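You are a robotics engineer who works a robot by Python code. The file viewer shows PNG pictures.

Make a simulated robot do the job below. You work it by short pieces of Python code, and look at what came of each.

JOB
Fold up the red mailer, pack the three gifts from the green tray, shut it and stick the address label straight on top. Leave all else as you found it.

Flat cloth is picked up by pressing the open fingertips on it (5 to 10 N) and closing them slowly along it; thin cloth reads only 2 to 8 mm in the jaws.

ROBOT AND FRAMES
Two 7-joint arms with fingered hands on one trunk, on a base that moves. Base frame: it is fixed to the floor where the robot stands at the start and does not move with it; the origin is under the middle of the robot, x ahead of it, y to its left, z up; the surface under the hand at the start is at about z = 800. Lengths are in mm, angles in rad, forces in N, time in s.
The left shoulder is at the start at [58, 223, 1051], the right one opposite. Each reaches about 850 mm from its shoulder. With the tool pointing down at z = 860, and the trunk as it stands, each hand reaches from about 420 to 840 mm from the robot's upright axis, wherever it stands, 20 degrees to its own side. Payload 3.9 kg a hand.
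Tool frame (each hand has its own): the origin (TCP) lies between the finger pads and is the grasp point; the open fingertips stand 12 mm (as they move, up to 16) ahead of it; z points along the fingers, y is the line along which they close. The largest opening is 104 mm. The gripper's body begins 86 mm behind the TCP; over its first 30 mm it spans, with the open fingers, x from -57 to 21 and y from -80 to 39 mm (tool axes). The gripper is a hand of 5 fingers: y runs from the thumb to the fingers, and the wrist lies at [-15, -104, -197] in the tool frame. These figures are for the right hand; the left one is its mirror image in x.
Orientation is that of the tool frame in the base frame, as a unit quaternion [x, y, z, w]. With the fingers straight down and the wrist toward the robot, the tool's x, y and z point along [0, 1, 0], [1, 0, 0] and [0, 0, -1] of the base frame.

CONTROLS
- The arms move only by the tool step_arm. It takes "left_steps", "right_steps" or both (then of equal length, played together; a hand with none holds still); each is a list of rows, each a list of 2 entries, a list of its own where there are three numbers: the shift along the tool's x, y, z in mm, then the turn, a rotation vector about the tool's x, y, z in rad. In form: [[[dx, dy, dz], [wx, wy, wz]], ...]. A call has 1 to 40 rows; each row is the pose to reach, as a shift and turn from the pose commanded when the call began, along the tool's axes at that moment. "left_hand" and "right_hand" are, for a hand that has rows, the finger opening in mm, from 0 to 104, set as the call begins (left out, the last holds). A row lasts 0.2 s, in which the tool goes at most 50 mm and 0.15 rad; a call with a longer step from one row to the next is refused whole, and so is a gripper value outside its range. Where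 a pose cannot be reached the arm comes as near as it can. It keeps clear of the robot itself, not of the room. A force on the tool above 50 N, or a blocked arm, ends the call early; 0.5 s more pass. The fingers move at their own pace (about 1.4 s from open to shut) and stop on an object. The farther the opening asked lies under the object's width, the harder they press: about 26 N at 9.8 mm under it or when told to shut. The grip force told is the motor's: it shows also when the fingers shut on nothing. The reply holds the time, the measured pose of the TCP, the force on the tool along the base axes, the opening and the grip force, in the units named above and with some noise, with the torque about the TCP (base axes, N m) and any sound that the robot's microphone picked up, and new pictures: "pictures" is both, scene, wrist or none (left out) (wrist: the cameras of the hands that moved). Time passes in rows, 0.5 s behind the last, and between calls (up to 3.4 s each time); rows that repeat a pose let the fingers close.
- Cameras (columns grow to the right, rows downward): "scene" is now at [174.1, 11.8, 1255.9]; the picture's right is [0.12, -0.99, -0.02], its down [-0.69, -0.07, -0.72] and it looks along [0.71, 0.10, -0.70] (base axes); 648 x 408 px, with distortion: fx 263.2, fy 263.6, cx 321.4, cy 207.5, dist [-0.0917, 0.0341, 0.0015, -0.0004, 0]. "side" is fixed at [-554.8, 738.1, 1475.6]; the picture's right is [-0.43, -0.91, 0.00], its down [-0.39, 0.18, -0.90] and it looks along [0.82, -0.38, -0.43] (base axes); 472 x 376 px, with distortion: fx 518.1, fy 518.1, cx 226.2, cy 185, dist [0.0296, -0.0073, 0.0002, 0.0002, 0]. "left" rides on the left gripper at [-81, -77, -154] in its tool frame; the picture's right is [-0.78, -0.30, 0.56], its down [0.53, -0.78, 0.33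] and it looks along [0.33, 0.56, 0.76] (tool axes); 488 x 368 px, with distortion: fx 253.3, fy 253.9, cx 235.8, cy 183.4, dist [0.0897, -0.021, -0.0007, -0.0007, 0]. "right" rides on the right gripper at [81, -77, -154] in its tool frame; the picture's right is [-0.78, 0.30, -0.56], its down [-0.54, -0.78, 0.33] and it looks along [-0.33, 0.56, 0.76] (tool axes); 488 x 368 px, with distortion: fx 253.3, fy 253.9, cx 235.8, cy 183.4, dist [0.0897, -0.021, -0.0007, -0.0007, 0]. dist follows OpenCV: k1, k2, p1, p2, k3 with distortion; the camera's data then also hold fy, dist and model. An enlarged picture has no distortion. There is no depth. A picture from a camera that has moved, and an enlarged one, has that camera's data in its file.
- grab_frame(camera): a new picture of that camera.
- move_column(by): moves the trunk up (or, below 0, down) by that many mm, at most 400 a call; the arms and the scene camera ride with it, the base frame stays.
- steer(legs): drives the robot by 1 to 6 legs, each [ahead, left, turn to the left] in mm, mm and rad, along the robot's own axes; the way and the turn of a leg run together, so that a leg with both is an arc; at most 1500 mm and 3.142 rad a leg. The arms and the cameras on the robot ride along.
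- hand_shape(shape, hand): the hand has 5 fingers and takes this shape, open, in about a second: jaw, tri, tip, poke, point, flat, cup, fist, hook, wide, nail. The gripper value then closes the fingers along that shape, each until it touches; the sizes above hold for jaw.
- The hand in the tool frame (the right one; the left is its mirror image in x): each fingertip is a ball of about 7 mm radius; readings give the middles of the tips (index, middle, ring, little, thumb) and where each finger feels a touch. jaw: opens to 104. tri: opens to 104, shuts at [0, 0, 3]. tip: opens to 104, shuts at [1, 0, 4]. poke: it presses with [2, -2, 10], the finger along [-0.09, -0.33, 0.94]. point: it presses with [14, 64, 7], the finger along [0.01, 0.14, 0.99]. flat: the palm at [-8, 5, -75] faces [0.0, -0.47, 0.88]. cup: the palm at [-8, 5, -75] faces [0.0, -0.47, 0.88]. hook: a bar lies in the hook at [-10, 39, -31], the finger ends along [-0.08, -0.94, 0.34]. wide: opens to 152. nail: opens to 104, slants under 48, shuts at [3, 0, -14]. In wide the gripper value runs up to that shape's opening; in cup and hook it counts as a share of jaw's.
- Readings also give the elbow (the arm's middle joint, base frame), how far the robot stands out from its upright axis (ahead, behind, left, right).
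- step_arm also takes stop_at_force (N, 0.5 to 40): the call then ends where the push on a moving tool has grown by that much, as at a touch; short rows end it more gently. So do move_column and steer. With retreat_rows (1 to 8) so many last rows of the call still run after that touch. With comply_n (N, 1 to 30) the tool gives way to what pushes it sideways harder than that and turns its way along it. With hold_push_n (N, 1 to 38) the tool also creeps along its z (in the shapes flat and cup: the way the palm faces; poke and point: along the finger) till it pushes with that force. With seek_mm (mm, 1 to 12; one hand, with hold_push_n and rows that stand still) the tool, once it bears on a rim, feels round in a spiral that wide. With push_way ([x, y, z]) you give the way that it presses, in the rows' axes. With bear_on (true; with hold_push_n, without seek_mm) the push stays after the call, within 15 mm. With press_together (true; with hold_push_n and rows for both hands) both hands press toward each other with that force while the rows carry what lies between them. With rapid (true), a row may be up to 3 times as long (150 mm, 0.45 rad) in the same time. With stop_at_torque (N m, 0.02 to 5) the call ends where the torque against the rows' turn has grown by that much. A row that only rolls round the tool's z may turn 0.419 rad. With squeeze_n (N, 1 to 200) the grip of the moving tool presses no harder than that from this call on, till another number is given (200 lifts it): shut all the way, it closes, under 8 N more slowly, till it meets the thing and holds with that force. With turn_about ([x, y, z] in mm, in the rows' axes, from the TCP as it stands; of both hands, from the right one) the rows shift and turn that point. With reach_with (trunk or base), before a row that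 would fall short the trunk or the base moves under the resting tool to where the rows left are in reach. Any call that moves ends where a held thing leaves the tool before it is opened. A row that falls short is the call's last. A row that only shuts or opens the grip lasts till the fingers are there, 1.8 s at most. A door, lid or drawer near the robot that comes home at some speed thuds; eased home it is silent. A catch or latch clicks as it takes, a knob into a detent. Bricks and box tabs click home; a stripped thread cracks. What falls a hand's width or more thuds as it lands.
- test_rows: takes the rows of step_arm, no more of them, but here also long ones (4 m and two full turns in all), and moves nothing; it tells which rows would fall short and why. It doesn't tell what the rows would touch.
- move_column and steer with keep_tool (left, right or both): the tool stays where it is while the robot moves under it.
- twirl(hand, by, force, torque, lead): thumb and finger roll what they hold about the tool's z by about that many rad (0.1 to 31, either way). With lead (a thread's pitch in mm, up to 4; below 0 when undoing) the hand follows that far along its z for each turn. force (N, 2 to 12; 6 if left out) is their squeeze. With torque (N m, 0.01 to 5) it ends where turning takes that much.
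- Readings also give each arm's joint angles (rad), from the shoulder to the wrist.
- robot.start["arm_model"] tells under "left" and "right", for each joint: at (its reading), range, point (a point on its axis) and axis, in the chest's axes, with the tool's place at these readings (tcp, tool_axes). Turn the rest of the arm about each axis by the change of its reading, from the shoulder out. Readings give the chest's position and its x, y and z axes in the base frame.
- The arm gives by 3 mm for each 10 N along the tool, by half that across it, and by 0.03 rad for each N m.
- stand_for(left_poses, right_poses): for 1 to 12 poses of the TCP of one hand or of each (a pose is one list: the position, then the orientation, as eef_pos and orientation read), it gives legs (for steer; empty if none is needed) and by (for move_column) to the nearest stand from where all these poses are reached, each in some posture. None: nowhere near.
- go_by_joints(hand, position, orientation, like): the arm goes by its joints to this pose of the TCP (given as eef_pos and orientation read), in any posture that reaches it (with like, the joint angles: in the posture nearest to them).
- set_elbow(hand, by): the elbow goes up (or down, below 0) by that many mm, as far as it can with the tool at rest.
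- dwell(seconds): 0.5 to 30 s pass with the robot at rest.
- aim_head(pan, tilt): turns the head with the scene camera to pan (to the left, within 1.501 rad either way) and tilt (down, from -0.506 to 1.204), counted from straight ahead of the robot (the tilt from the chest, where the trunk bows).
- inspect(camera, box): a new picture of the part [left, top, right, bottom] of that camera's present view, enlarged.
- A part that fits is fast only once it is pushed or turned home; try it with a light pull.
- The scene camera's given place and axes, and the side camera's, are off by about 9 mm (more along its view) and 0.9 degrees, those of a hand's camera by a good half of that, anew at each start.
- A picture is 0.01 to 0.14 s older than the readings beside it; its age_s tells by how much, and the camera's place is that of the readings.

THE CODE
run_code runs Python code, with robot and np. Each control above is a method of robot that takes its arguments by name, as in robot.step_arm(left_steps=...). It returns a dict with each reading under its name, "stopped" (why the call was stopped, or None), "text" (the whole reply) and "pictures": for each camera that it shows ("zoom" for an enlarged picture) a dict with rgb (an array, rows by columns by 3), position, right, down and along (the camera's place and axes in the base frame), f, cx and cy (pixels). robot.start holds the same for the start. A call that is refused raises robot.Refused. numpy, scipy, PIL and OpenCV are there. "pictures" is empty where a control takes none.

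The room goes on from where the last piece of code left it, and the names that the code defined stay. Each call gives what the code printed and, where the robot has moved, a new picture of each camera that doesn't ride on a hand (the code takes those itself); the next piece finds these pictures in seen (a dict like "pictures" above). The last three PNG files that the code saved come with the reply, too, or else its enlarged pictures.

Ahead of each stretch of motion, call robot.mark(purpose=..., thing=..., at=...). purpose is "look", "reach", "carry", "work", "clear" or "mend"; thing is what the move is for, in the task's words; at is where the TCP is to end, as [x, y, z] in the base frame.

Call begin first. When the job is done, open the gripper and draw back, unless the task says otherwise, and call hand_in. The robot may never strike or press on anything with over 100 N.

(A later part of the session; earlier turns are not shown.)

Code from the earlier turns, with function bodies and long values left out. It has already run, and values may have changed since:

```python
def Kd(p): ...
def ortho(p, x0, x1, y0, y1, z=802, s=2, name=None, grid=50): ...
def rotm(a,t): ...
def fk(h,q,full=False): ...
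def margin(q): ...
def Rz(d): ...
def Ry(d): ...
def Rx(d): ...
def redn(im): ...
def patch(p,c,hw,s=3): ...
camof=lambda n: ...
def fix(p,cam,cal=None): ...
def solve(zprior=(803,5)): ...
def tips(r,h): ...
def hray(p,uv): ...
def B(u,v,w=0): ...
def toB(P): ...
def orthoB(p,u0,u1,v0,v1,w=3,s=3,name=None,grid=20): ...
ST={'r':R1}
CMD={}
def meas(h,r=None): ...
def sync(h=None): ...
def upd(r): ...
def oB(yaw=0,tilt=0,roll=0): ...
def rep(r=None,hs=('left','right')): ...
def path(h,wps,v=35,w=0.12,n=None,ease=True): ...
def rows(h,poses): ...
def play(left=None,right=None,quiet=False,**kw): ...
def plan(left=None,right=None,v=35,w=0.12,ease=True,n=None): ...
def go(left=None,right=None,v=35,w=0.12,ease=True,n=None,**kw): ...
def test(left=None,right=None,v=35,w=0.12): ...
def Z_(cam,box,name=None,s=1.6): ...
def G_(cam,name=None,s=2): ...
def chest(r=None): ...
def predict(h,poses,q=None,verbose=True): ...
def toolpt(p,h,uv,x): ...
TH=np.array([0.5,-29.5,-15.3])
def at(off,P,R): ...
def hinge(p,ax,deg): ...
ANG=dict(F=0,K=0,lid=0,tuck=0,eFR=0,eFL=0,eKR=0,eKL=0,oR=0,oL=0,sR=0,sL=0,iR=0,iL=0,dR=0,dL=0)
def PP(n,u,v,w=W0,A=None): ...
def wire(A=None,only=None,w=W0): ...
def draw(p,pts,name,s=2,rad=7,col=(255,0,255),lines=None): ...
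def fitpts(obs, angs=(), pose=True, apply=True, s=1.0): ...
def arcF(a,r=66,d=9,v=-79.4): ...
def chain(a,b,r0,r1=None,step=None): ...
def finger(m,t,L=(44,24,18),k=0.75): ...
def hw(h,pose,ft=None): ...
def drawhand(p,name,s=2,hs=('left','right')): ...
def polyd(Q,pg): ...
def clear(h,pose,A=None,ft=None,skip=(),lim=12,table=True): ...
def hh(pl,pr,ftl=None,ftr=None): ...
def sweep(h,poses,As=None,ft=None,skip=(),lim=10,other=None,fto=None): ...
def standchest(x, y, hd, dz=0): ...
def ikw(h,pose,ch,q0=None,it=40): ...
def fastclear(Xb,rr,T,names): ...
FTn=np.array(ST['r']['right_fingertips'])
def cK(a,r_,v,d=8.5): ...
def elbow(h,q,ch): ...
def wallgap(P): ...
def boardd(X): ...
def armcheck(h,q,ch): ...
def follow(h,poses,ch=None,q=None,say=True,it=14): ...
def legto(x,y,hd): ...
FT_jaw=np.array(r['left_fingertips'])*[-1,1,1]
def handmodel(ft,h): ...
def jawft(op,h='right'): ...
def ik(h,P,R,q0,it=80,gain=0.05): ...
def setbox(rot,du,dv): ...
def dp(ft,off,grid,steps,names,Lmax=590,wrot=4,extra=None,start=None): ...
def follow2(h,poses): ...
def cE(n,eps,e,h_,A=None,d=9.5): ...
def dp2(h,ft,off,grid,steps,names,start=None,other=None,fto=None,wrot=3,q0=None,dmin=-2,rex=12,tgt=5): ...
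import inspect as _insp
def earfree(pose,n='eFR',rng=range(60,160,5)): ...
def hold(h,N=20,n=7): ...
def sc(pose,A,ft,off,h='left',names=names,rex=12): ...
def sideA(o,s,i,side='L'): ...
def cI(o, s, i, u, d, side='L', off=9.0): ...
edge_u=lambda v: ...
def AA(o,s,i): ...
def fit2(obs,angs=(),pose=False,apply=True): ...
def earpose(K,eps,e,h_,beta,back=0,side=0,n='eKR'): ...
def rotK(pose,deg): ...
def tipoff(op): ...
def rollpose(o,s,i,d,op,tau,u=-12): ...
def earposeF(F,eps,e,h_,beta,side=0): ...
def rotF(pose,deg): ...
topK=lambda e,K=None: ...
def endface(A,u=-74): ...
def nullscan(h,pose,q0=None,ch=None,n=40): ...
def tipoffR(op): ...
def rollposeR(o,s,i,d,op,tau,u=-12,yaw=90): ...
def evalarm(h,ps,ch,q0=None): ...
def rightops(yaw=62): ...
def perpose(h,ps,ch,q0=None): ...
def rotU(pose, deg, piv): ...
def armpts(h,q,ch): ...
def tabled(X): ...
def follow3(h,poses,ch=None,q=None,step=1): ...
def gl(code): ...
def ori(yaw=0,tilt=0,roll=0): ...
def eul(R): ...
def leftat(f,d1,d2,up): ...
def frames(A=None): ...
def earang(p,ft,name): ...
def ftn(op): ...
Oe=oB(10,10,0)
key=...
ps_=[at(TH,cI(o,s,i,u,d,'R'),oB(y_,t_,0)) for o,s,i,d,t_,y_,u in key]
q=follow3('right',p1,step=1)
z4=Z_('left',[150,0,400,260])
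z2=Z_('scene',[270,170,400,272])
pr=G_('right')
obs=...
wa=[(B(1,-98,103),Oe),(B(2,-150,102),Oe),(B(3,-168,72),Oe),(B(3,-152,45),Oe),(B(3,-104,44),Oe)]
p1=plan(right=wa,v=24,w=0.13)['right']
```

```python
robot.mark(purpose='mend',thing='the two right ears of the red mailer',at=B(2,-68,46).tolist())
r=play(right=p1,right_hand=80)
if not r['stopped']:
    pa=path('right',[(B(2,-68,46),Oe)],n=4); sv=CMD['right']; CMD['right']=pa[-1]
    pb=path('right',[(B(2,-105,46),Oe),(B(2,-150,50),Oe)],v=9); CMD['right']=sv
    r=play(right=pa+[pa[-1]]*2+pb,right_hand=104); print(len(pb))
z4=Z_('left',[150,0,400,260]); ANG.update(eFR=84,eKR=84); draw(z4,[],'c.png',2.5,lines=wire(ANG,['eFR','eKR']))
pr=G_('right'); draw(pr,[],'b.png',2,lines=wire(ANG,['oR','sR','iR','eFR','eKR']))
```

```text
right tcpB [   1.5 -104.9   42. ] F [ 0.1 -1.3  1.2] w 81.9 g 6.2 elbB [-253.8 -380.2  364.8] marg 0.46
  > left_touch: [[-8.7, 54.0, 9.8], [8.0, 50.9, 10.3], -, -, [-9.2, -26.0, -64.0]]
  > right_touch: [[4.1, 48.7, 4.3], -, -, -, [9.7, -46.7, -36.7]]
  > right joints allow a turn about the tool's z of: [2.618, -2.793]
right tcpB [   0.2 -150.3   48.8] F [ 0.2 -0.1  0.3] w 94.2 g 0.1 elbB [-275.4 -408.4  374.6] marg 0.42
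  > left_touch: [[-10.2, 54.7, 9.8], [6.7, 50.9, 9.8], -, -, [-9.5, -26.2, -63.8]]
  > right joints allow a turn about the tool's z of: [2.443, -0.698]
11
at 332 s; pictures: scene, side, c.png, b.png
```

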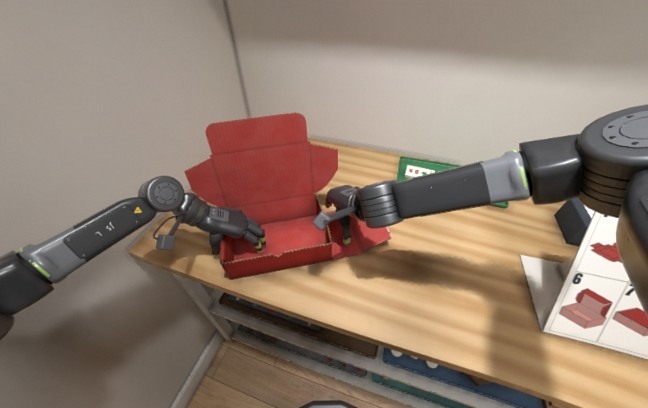

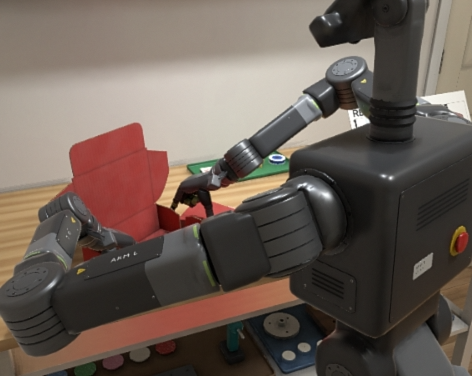

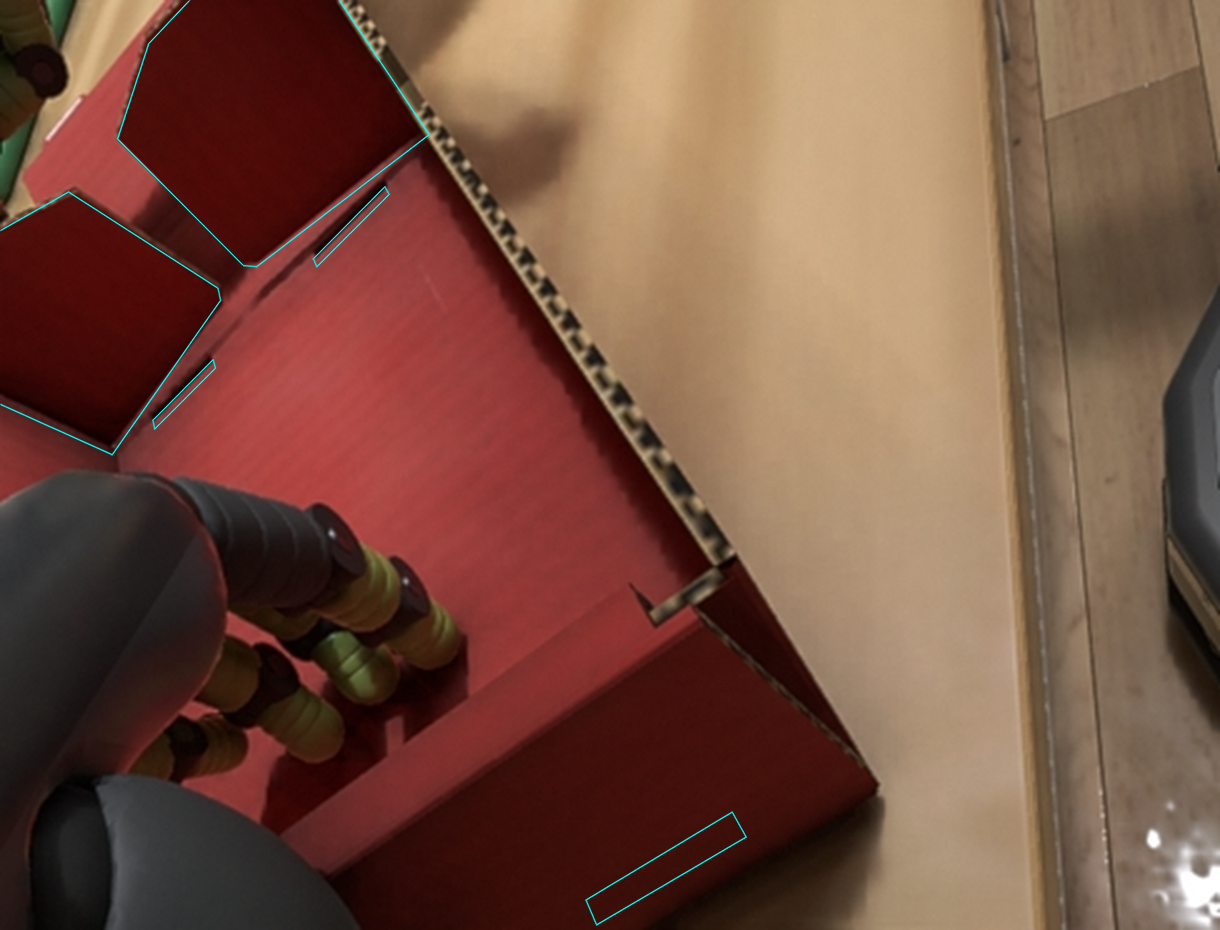

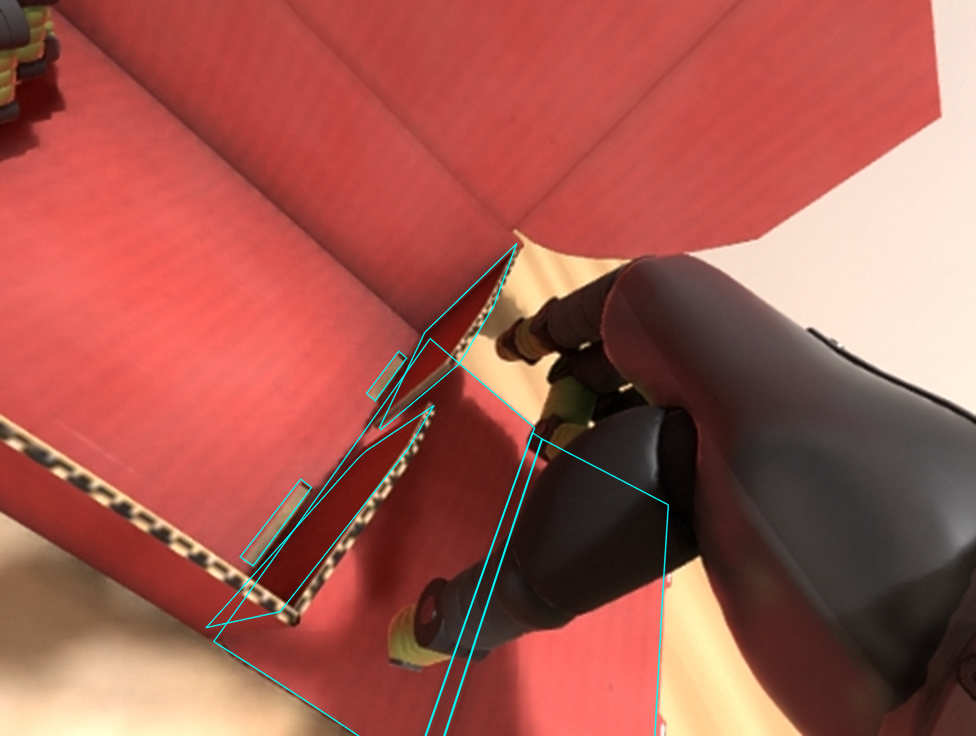

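```python
wa=[(B(-22,-182,72),oB(18,18,0)),(B(-62,-226,72),oB(33,32,0)),at(TH,B(-96,-283,28),oB(39,37,0)),at(TH,B(-78,-274,15),oB(42,38,0)),at(TH,cI(2,10,11,-47,54,'R',off=10),oB(47,39,0))]
p1=plan(right=wa,v=21,w=0.1)['right']; print(len(p1)); sweep('right',p1[:5],ft=ftn(90),lim=12); sweep('right',p1[4:],ft=FTn,lim=12); q=follow3('right',p1,step=1)
robot.mark(purpose='reach',thing='right side panel of the red mailer',at=p1[-1][0].tolist())
r=play(right=p1,right_hand=44)
z2=Z_('scene',[270,170,400,272]); draw(z2,[],'a.png',2.2,lines=wire(ANG))
pr=G_('right'); draw(pr,[],'b.png',2,lines=wire(ANG,['oR','sR','iR','eFR','eKR']))
```

```text
14
right {} hands 
right {'thT/iR': (1.0, 9), 'th/iR': (2.8, 9), 'th/table': (3.9, 7), 'mid/iR': (5.2, 7), 'thT/table': (7.1, 7), 'ring/iR': (8.2, 8)} hands 
right 0.43/122/177 0.43/116/179 0.44/111/176 0.45/107/168 0.49/108/157 0.52/105/146 0.53/93/134 0.56/78/121 0.63/58/98 0.71/41/77 0.79/36/63 0.85/32/59 0.91/33/59 0.97/32/60 elbow [ 305.7 -180.7  990.3]
right tcpB [ -26.3 -233.3   25.1] F [0.4 0.7 0.7] w 44.1 g 0.1 elbB [-420.2 -505.3  196.3] marg 0.95
  > left_touch: [[-9.9, 53.7, 9.7], [7.3, 51.1, 9.8], -, -, [-8.5, -25.3, -64.1]]
  > right_touch: [-, -, -, -, [-1.4, -56.6, -14.5]]
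  > right joints allow a turn about the tool's z of: [3.491, -4.712]
at 336 s; pictures: scene, side, a.png, b.png
```

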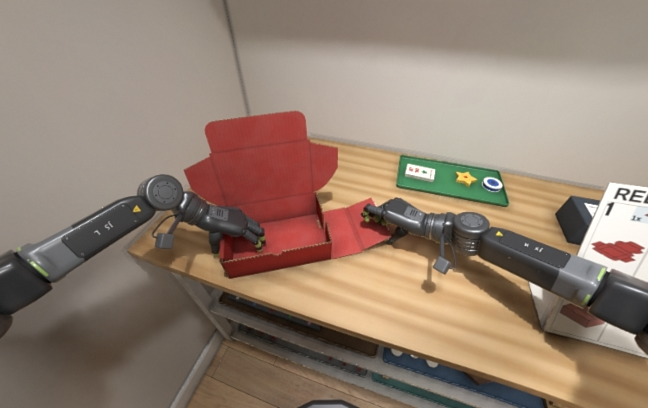

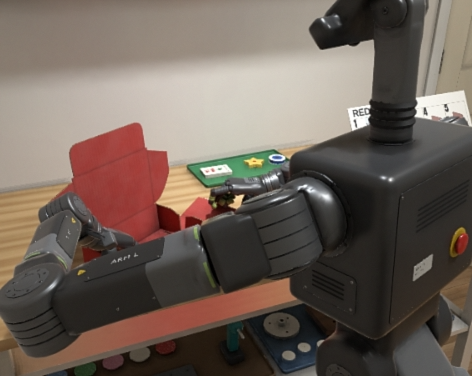

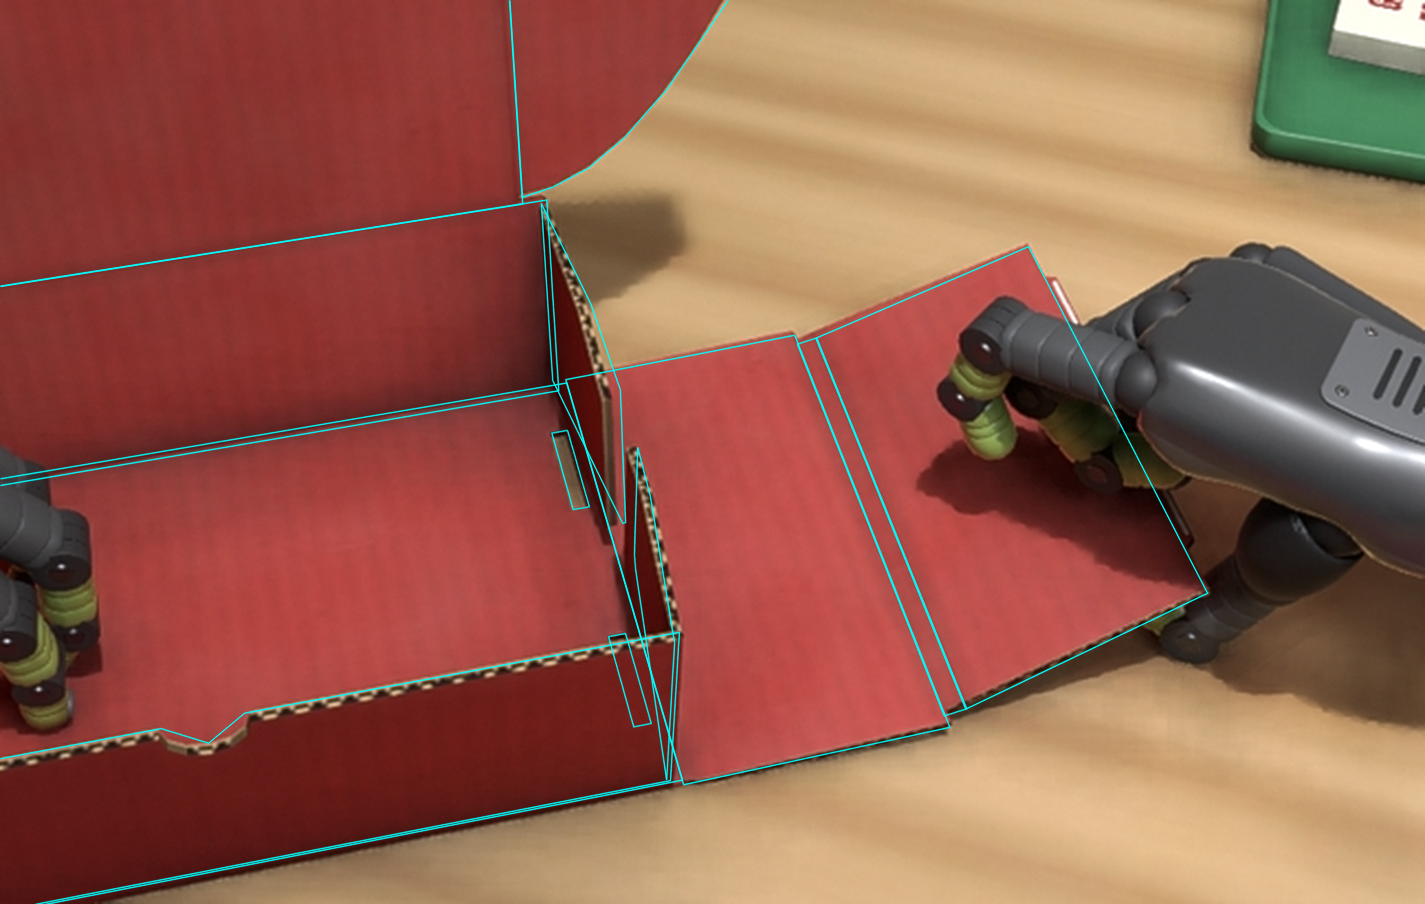

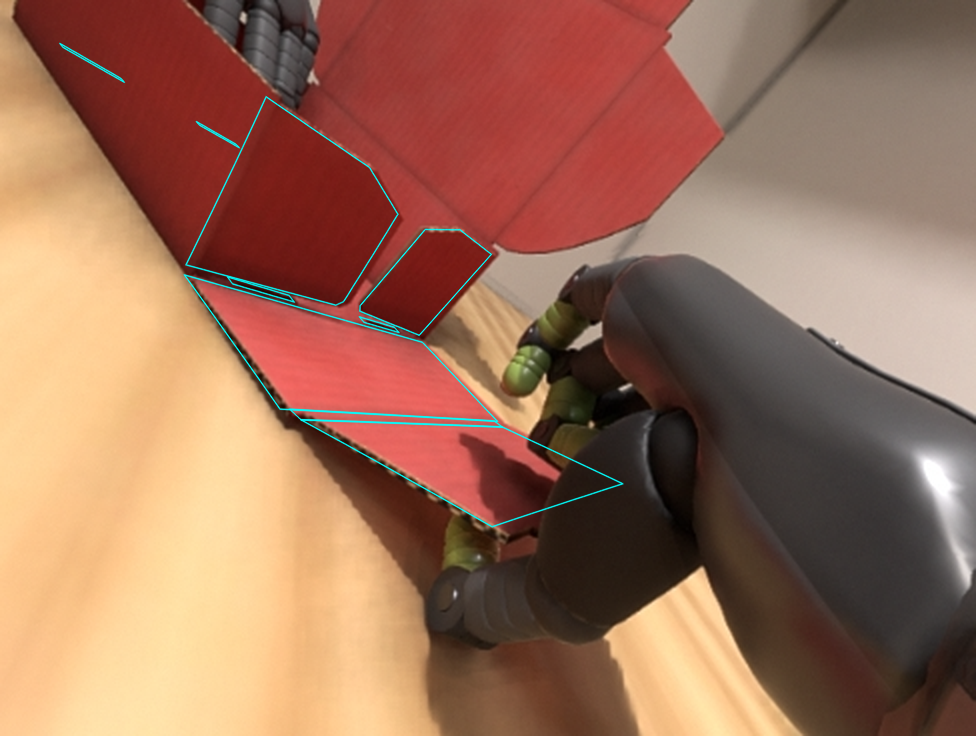

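```python
key=[(14,10,12,53,40,54,-47),(28,11,12,53,39,60,-46),(48,11,12,53,36,69,-44),(66,12,13,53,33,78,-42),(86,13,14,53,33,85,-40)]
ps_=[at(TH,cI(o,s,i,u,d,'R'),oB(y_,t_,0)) for o,s,i,d,t_,y_,u in key]
pl_=plan(right=ps_,v=17,w=0.1)['right']; print(len(pl_))
robot.mark(purpose='work',thing='right side wall of the red mailer',at=pl_[-1][0].tolist())
r=play(right=pl_); rep(r,['left'])
ANG.update(oR=86,sR=13,iR=14,eFR=88,eKR=88)
z1=Z_('scene',[165,90,425,290]); draw(z1,[],'a.png',2.2,lines=wire(ANG))
pr=G_('right'); draw(pr,[],'b.png',2,lines=wire(ANG,['oR','sR','iR']))
pl=G_('left'); draw(pl,[],'c.png',2,lines=wire(ANG,['oR','sR','iR','eFR','eKR']))
```

```text
15
right tcpB [-37.5 -80.8 139.3] F [ 0.8 -0.4  0.2] w 44.1 g 0.1 elbB [-297.8 -436.2  265.6] marg 0.93
  > left_touch: [[-10.6, 52.9, 9.1], [7.2, 52.6, 10.5], -, -, [-9.2, -25.1, -64.6]]
  > right_touch: [-, -, -, -, [-3.5, -24.4, -7.6]]
  > right joints allow a turn about the tool's z of: [1.745, -5.236]
left tcpB [-9.2 97.9 12.1] F [-1.   1.7 19. ] w 84.3 g 0.2 elbB [-216.   406.6  228.8] marg 0.80
  > left_touch: [[-10.6, 52.9, 9.1], [7.2, 52.6, 10.5], -, -, [-9.2, -25.1, -64.6]]
  > right_touch: [-, -, -, -, [-3.5, -24.4, -7.6]]
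  > right joints allow a turn about the tool's z of: [1.745, -5.236]
at 339 s; pictures: scene, side, a.png, b.png, c.png
```

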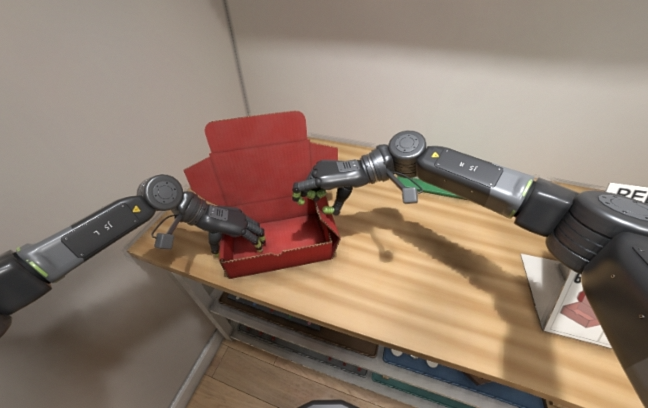

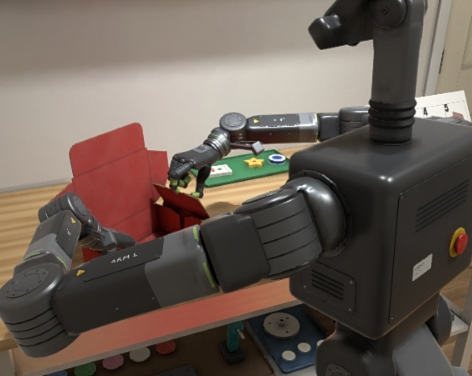

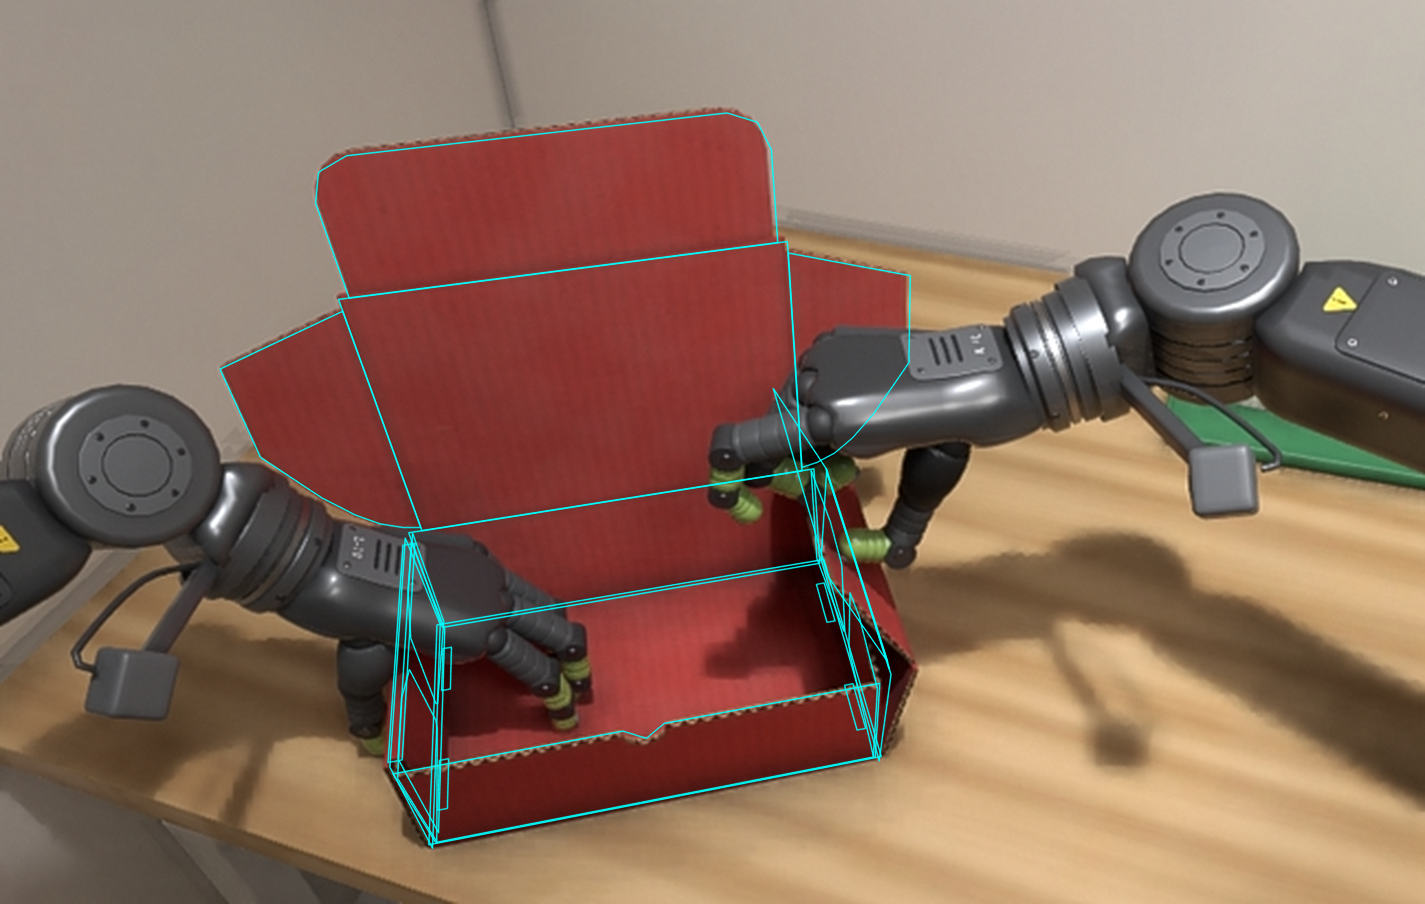

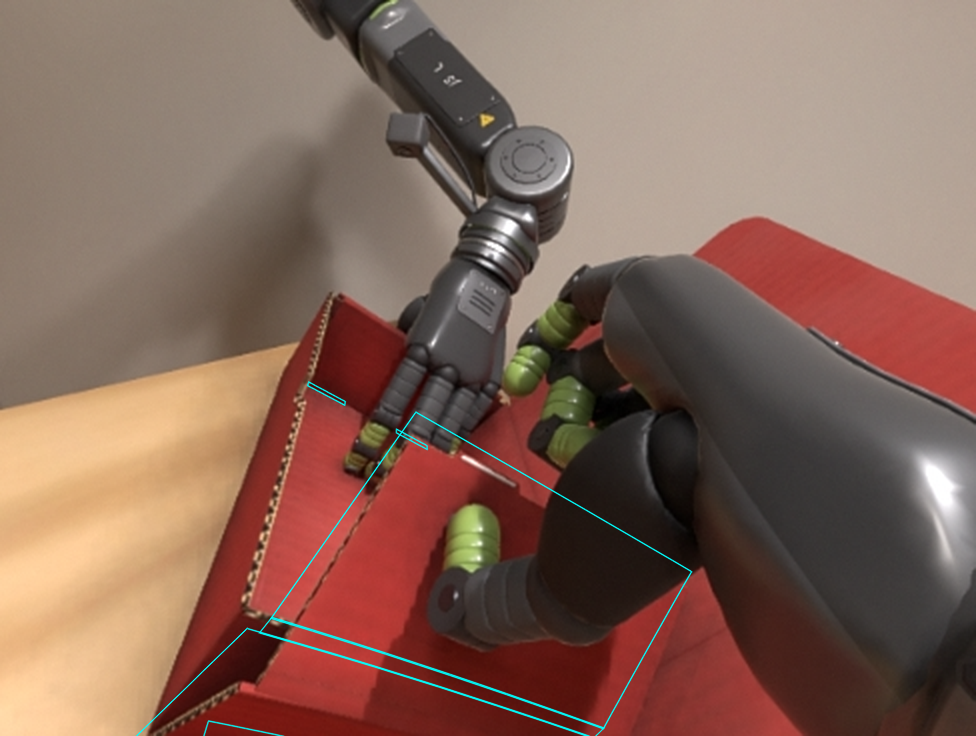

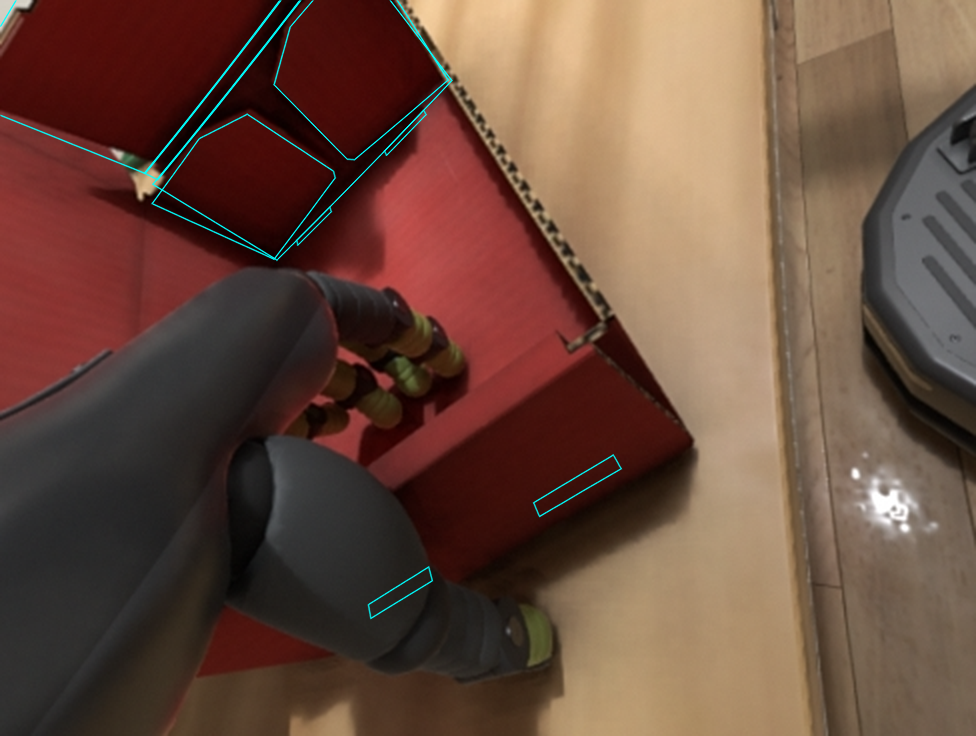

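```python
ANG.update(oR=75,sR=25,iR=25)
obs=[(z1,(916,668),2.2,'oR',(-78,-196.5,1.8)),(pr,(243,684),2,'oR',(-78,-196.5,1.8)),(pr,(411,437),2,'iR',(-71,-276,1.8)),(pr,(256,684),2,'sR',(-74,-196.5,1.8)),(pl,(137,172),2,'oR',(78,-196.5))]
fit2(obs[:3],('oR','iR'))
z2=Z_('scene',[270,170,400,272]); draw(z2,[],'a.png',2.2,lines=wire(ANG,['oR','sR','iR','eFR']))
draw(pr,[],'b.png',2,lines=wire(ANG,['oR','sR','iR']))
X=toB(tips(ST['r'],'right'))[4]; T_=frames()['iR']; print('thumb in panel',(X-T_[:3,3])@T_[:3,:3])
```

```text
box [444.2 462.2 800. ] 28.16 {'oR': 76.7, 'iR': 14.1} res [1.5 3.8 0.4]
thumb in panel [ -41.7 -261.2   -0.7]
at 339 s; pictures: a.png, b.png
```

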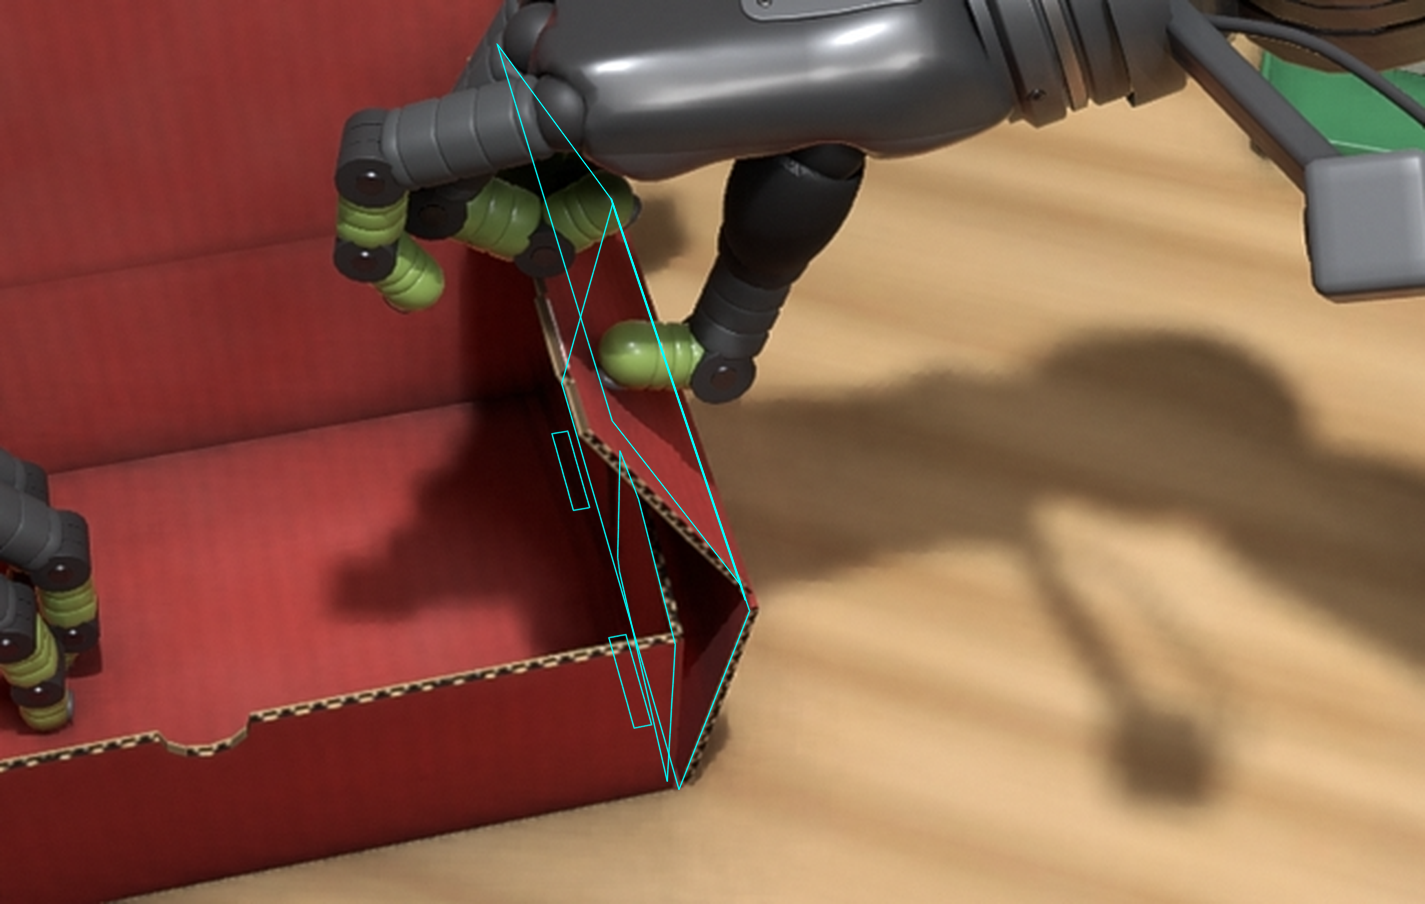

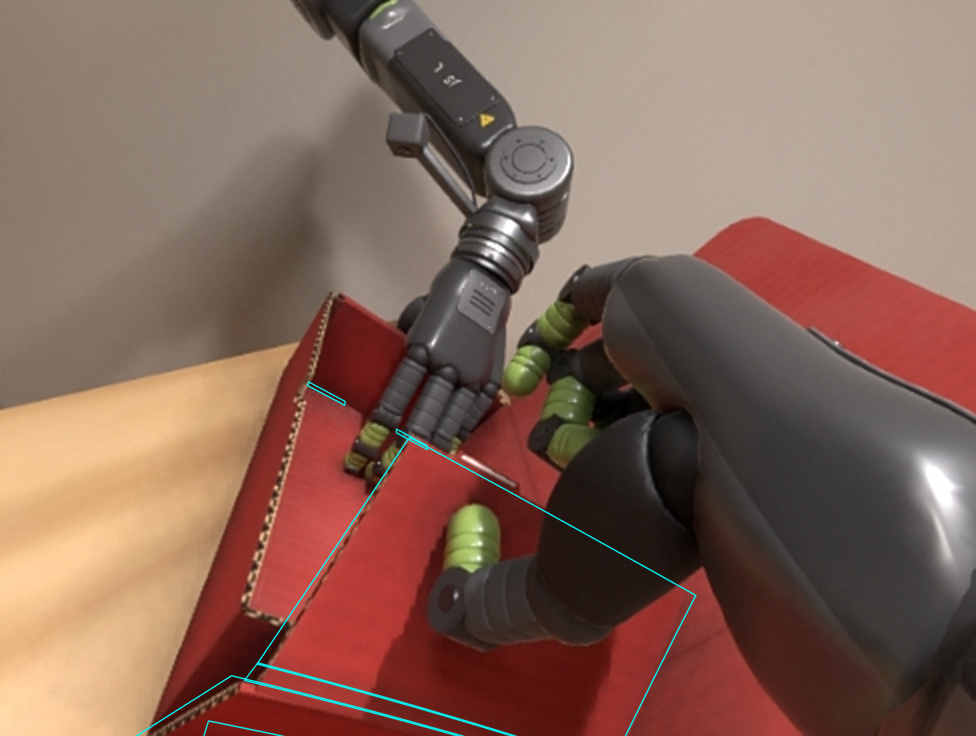

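```python
ANG.update(oR=76,sR=23,iR=23)
print(toB(cI(76,23,23,-41,59,'R',off=8)),toB(tips(ST['r'],'right'))[4])
key=[(84,27,27,60,28,87,-40),(89,35,35,61,21,88,-39),(90,45,45,62,15,88,-38),(84,38,38,62,24,88,-37),(66,28,28,60,36,87,-34),(52,23,23,61,44,86,-28)]
ps_=[at(TH,cI(o,s,i,u,d,'R',off=8.3),oB(y_,t_,0)) for o,s,i,d,t_,y_,u in key]
for p,k in zip(ps_,key): print(k,{a:round(float(b),1) for a,b in clear('right',p,sideA(*k[:3],'R'),FTn,lim=10).items()},hh(meas('left'),p))
rest=sideA(50,23,23,'R')
ps_+=[(B(-20,-190,142),oB(86,47,0)),(B(-16,-220,128),oB(86,48,0))]
for p in ps_[-2:]: print({a:round(float(b),1) for a,b in clear('right',p,rest,FTn,lim=20).items()})
print('jaw',{a:round(float(b),1) for a,b in clear('right',ps_[-1],rest,FT_jaw,lim=25).items()}, toB(FT_jaw@ps_[-1][1].T+ps_[-1][0]))
pl_=plan(right=ps_,v=16,w=0.1)['right']; print(len(pl_)); q=follow3('right',pl_)
rp=[rollposeR(*x) for x in[(50,23,23,56,68,50),(83,36,35,54,68,42),(89,48,47,53,68,28),(89,60,58,51,52,15),(90,90,90,52,9.5,4)]]; follow3('right',rp,q=q); print([toB(p[0]).round() for p in rp])
```

```text
[ -41.  -113.8  135.8] [ -41.7 -114.   135.2]
(84, 27, 27, 60, 28, 87, -40) {'th/iR': 3.8, 'thT/iR': -0.7} (102, 'palm', 'idx')
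(89, 35, 35, 61, 21, 88, -39) {'th/iR': 2.7, 'thT/iR': -0.7} (66, 'palm', 'idx')
(90, 45, 45, 62, 15, 88, -38) {'th/iR': 1.2, 'thT/iR': -0.7} (41, 'palm', 'idx')
(84, 38, 38, 62, 24, 88, -37) {'th/iR': 2.3, 'thT/iR': -0.7} (73, 'palm', 'idx')
(66, 28, 28, 60, 36, 87, -34) {'th/iR': 4.4, 'thT/iR': -0.7} (145, 'palm', 'idx')
(52, 23, 23, 61, 44, 86, -28) {'th/iR': 5.1, 'thT/iR': -0.7} (189, 'palm', 'idx')
{}
{}
jaw {} [[ -19.7 -178.6  169.2]
 [  -2.1 -178.9  169.8]
 [  14.4 -182.5  171.8]
 [  28.5 -198.4  182.7]
 [ -18.5 -258.7   82.6]]
24
right 0.89/75/199 0.86/81/201 0.83/89/203 0.80/97/204 0.77/106/203 0.73/115/199 0.70/123/193 0.71/119/191 0.76/106/195 0.79/95/195 0.83/86/195 0.87/78/193 0.90/71/188 0.92/65/180 0.94/61/170 0.90/58/161 0.86/56/155 0.82/55/153 0.78/55/152 0.74/55/150 0.70/55/148 0.67/54/144 0.63/53/138 0.59/53/130 elbow [ 373.9  -74.6 1030.1]
right 0.43/76/90 0.76/79/116 0.78/88/146 0.75/105/174 0.71/118/166 elbow [ 396.2    9.7 1089.9]
[array([ -12., -205.,   95.]), array([ -12., -117.,   91.]), array([ -12., -103.,   73.]), array([ -12., -101.,   63.]), array([ -12., -118.,   29.])]
at 339 s; pictures: none, as the robot has not moved
```

```python
robot.mark(purpose='work',thing='right inner panel of the red mailer (pre-crease)',at=pl_[-1][0].tolist())
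r=play(right=pl_)
if not r['stopped']:
    r=upd(robot.hand_shape(shape='jaw',hand='right')); rep()
ANG.update(rest)
z2=Z_('scene',[270,150,430,272]); draw(z2,[],'a.png',2.2,lines=wire(ANG))
pr=G_('right'); draw(pr,[],'b.png',2,lines=wire(ANG,['oR','sR','iR']))
pl=G_('left'); draw(pl,[],'c.png',2,lines=wire(ANG,['oR','sR','iR','eFR','eKR']))
```

```text
right tcpB [ -16.1 -221.1  128.2] F [ 0.1 -0.5  0.8] w 44.4 g 0.0 elbB [-316.2 -444.9  231. ] marg 0.60
  > left_touch: [[-10.4, 55.2, 9.8], [7.9, 51.8, 10.2], -, -, [-9.4, -24.9, -63.8]]
  > right joints allow a turn about the tool's z of: [1.745, -0.524]
left tcpB [-9.1 98.  12. ] F [ 0.7  1.3 20.2] w 84.3 g 0.2 elbB [-218.3  408.5  228.3] marg 0.80
right tcpB [ -15.9 -221.1  128.1] F [-0.   0.4 -0.4] w 97.7 g 0.1 elbB [-316.2 -444.9  231. ] marg 0.60
  > left_touch: [[-9.8, 54.5, 9.7], [6.6, 51.8, 9.9], -, -, [-8.7, -25.5, -64.5]]
at 347 s; pictures: scene, side, a.png, b.png, c.png
```

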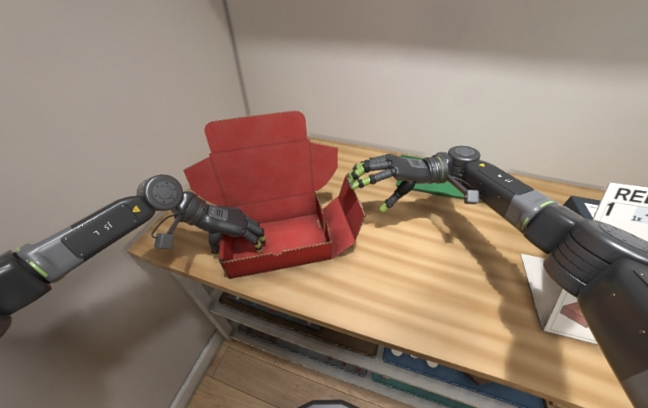

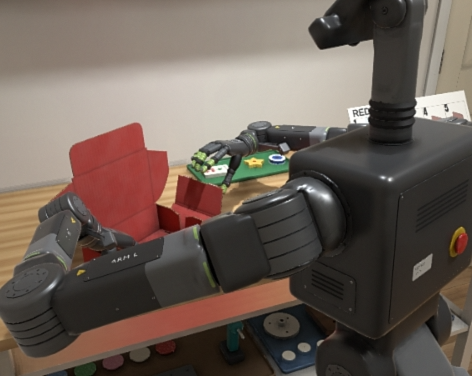

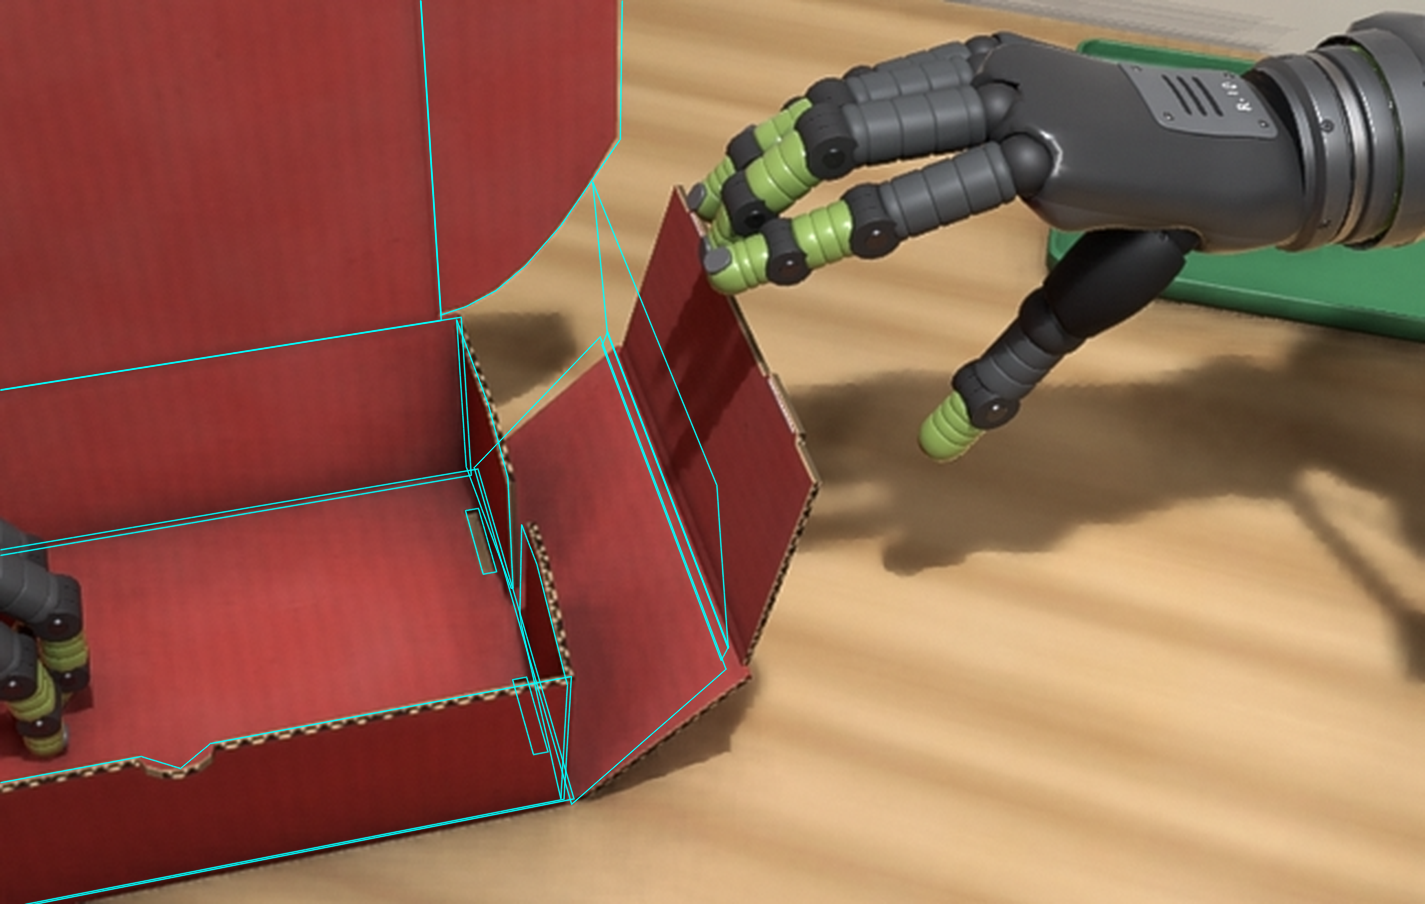

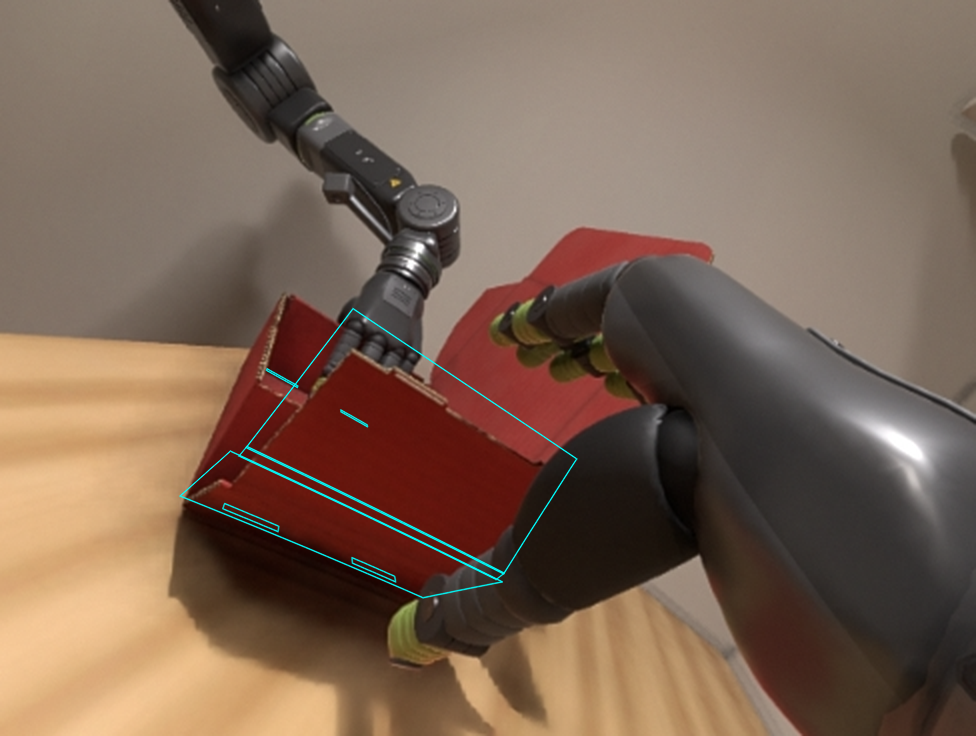

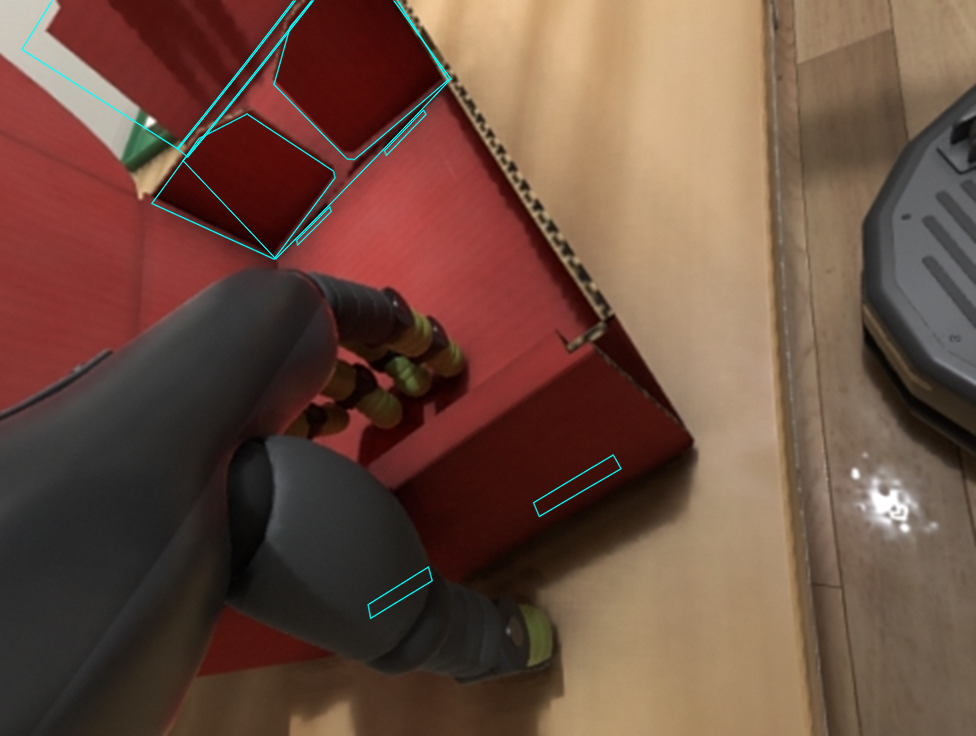

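```python
ANG.update(oR=40,sR=15,iR=15)
obs=[(z2,(750,677),2.2,'oR',(-78,-196.5,1.8)),(z2,(818,485),2.2,'iR',(-71,-276,1.8)),(z2,(677,186),2.2,'iR',(71,-276,1.8)),(z2,(617,346),2.2,'oR',(78,-196.5)),(pr,(353,351),2,'iR',(-71,-276,1.8)),(pl,(47,31),2,'iR',(71,-276))]
fit2(obs,('oR','iR'))
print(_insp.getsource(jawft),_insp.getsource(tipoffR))
o_,t_=ANG['oR'],ANG['sR']+ANG['iR']; ANG.update(sR=t_/2,iR=t_/2)
for key in [(o_,t_/2,t_/2,56,68,t) for t in(55,62,68)]+[(55,19,19,56,68,58),(70,25,25,56,68,52),(83,36,35,55,68,43),(89,48,47,53,68,28)]:
    p=rollposeR(*key); print(np.round(key),toB(p[0]),{a:round(float(b),1) for a,b in clear('right',p,sideA(*key[:3],'R'),jawft(key[4],'right'),lim=10).items()}); follow3('right',[p],q=q)
```

```text
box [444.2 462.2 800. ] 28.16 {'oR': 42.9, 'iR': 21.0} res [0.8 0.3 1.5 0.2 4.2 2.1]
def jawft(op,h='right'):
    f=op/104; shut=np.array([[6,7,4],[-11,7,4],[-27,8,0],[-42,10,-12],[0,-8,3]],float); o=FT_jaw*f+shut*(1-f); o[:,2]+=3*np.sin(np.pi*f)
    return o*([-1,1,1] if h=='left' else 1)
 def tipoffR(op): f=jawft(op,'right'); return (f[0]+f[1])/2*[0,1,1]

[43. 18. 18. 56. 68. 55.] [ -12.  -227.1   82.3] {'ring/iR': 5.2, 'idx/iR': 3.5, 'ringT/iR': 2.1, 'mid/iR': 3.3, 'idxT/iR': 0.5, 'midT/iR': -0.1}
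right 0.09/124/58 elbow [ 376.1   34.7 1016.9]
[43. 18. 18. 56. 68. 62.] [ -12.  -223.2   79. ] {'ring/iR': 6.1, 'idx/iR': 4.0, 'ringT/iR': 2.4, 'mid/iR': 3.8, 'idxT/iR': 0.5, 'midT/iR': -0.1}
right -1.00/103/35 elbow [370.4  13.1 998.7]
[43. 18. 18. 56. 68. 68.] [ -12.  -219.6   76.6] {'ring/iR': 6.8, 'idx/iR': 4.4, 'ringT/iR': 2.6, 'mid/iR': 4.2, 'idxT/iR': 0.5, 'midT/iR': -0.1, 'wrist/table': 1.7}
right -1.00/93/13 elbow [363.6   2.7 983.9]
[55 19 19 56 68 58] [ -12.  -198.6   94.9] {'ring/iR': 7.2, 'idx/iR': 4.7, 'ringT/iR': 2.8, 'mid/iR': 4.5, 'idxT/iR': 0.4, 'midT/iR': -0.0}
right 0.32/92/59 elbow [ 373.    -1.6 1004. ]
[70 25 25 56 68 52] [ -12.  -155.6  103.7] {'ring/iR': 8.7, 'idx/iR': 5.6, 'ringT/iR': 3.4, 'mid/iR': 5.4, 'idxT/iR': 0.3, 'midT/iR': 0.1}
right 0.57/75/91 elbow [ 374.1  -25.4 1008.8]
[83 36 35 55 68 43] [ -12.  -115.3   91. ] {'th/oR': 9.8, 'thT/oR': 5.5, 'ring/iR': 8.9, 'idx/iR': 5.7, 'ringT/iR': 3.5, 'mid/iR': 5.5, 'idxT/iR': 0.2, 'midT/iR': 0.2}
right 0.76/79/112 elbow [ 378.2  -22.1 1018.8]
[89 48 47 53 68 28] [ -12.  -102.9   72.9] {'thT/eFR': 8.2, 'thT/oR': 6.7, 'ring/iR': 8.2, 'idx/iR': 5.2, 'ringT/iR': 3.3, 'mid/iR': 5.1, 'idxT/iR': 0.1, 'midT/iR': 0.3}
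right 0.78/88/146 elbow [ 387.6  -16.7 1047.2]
at 347 s; pictures: none, as the robot has not moved
```

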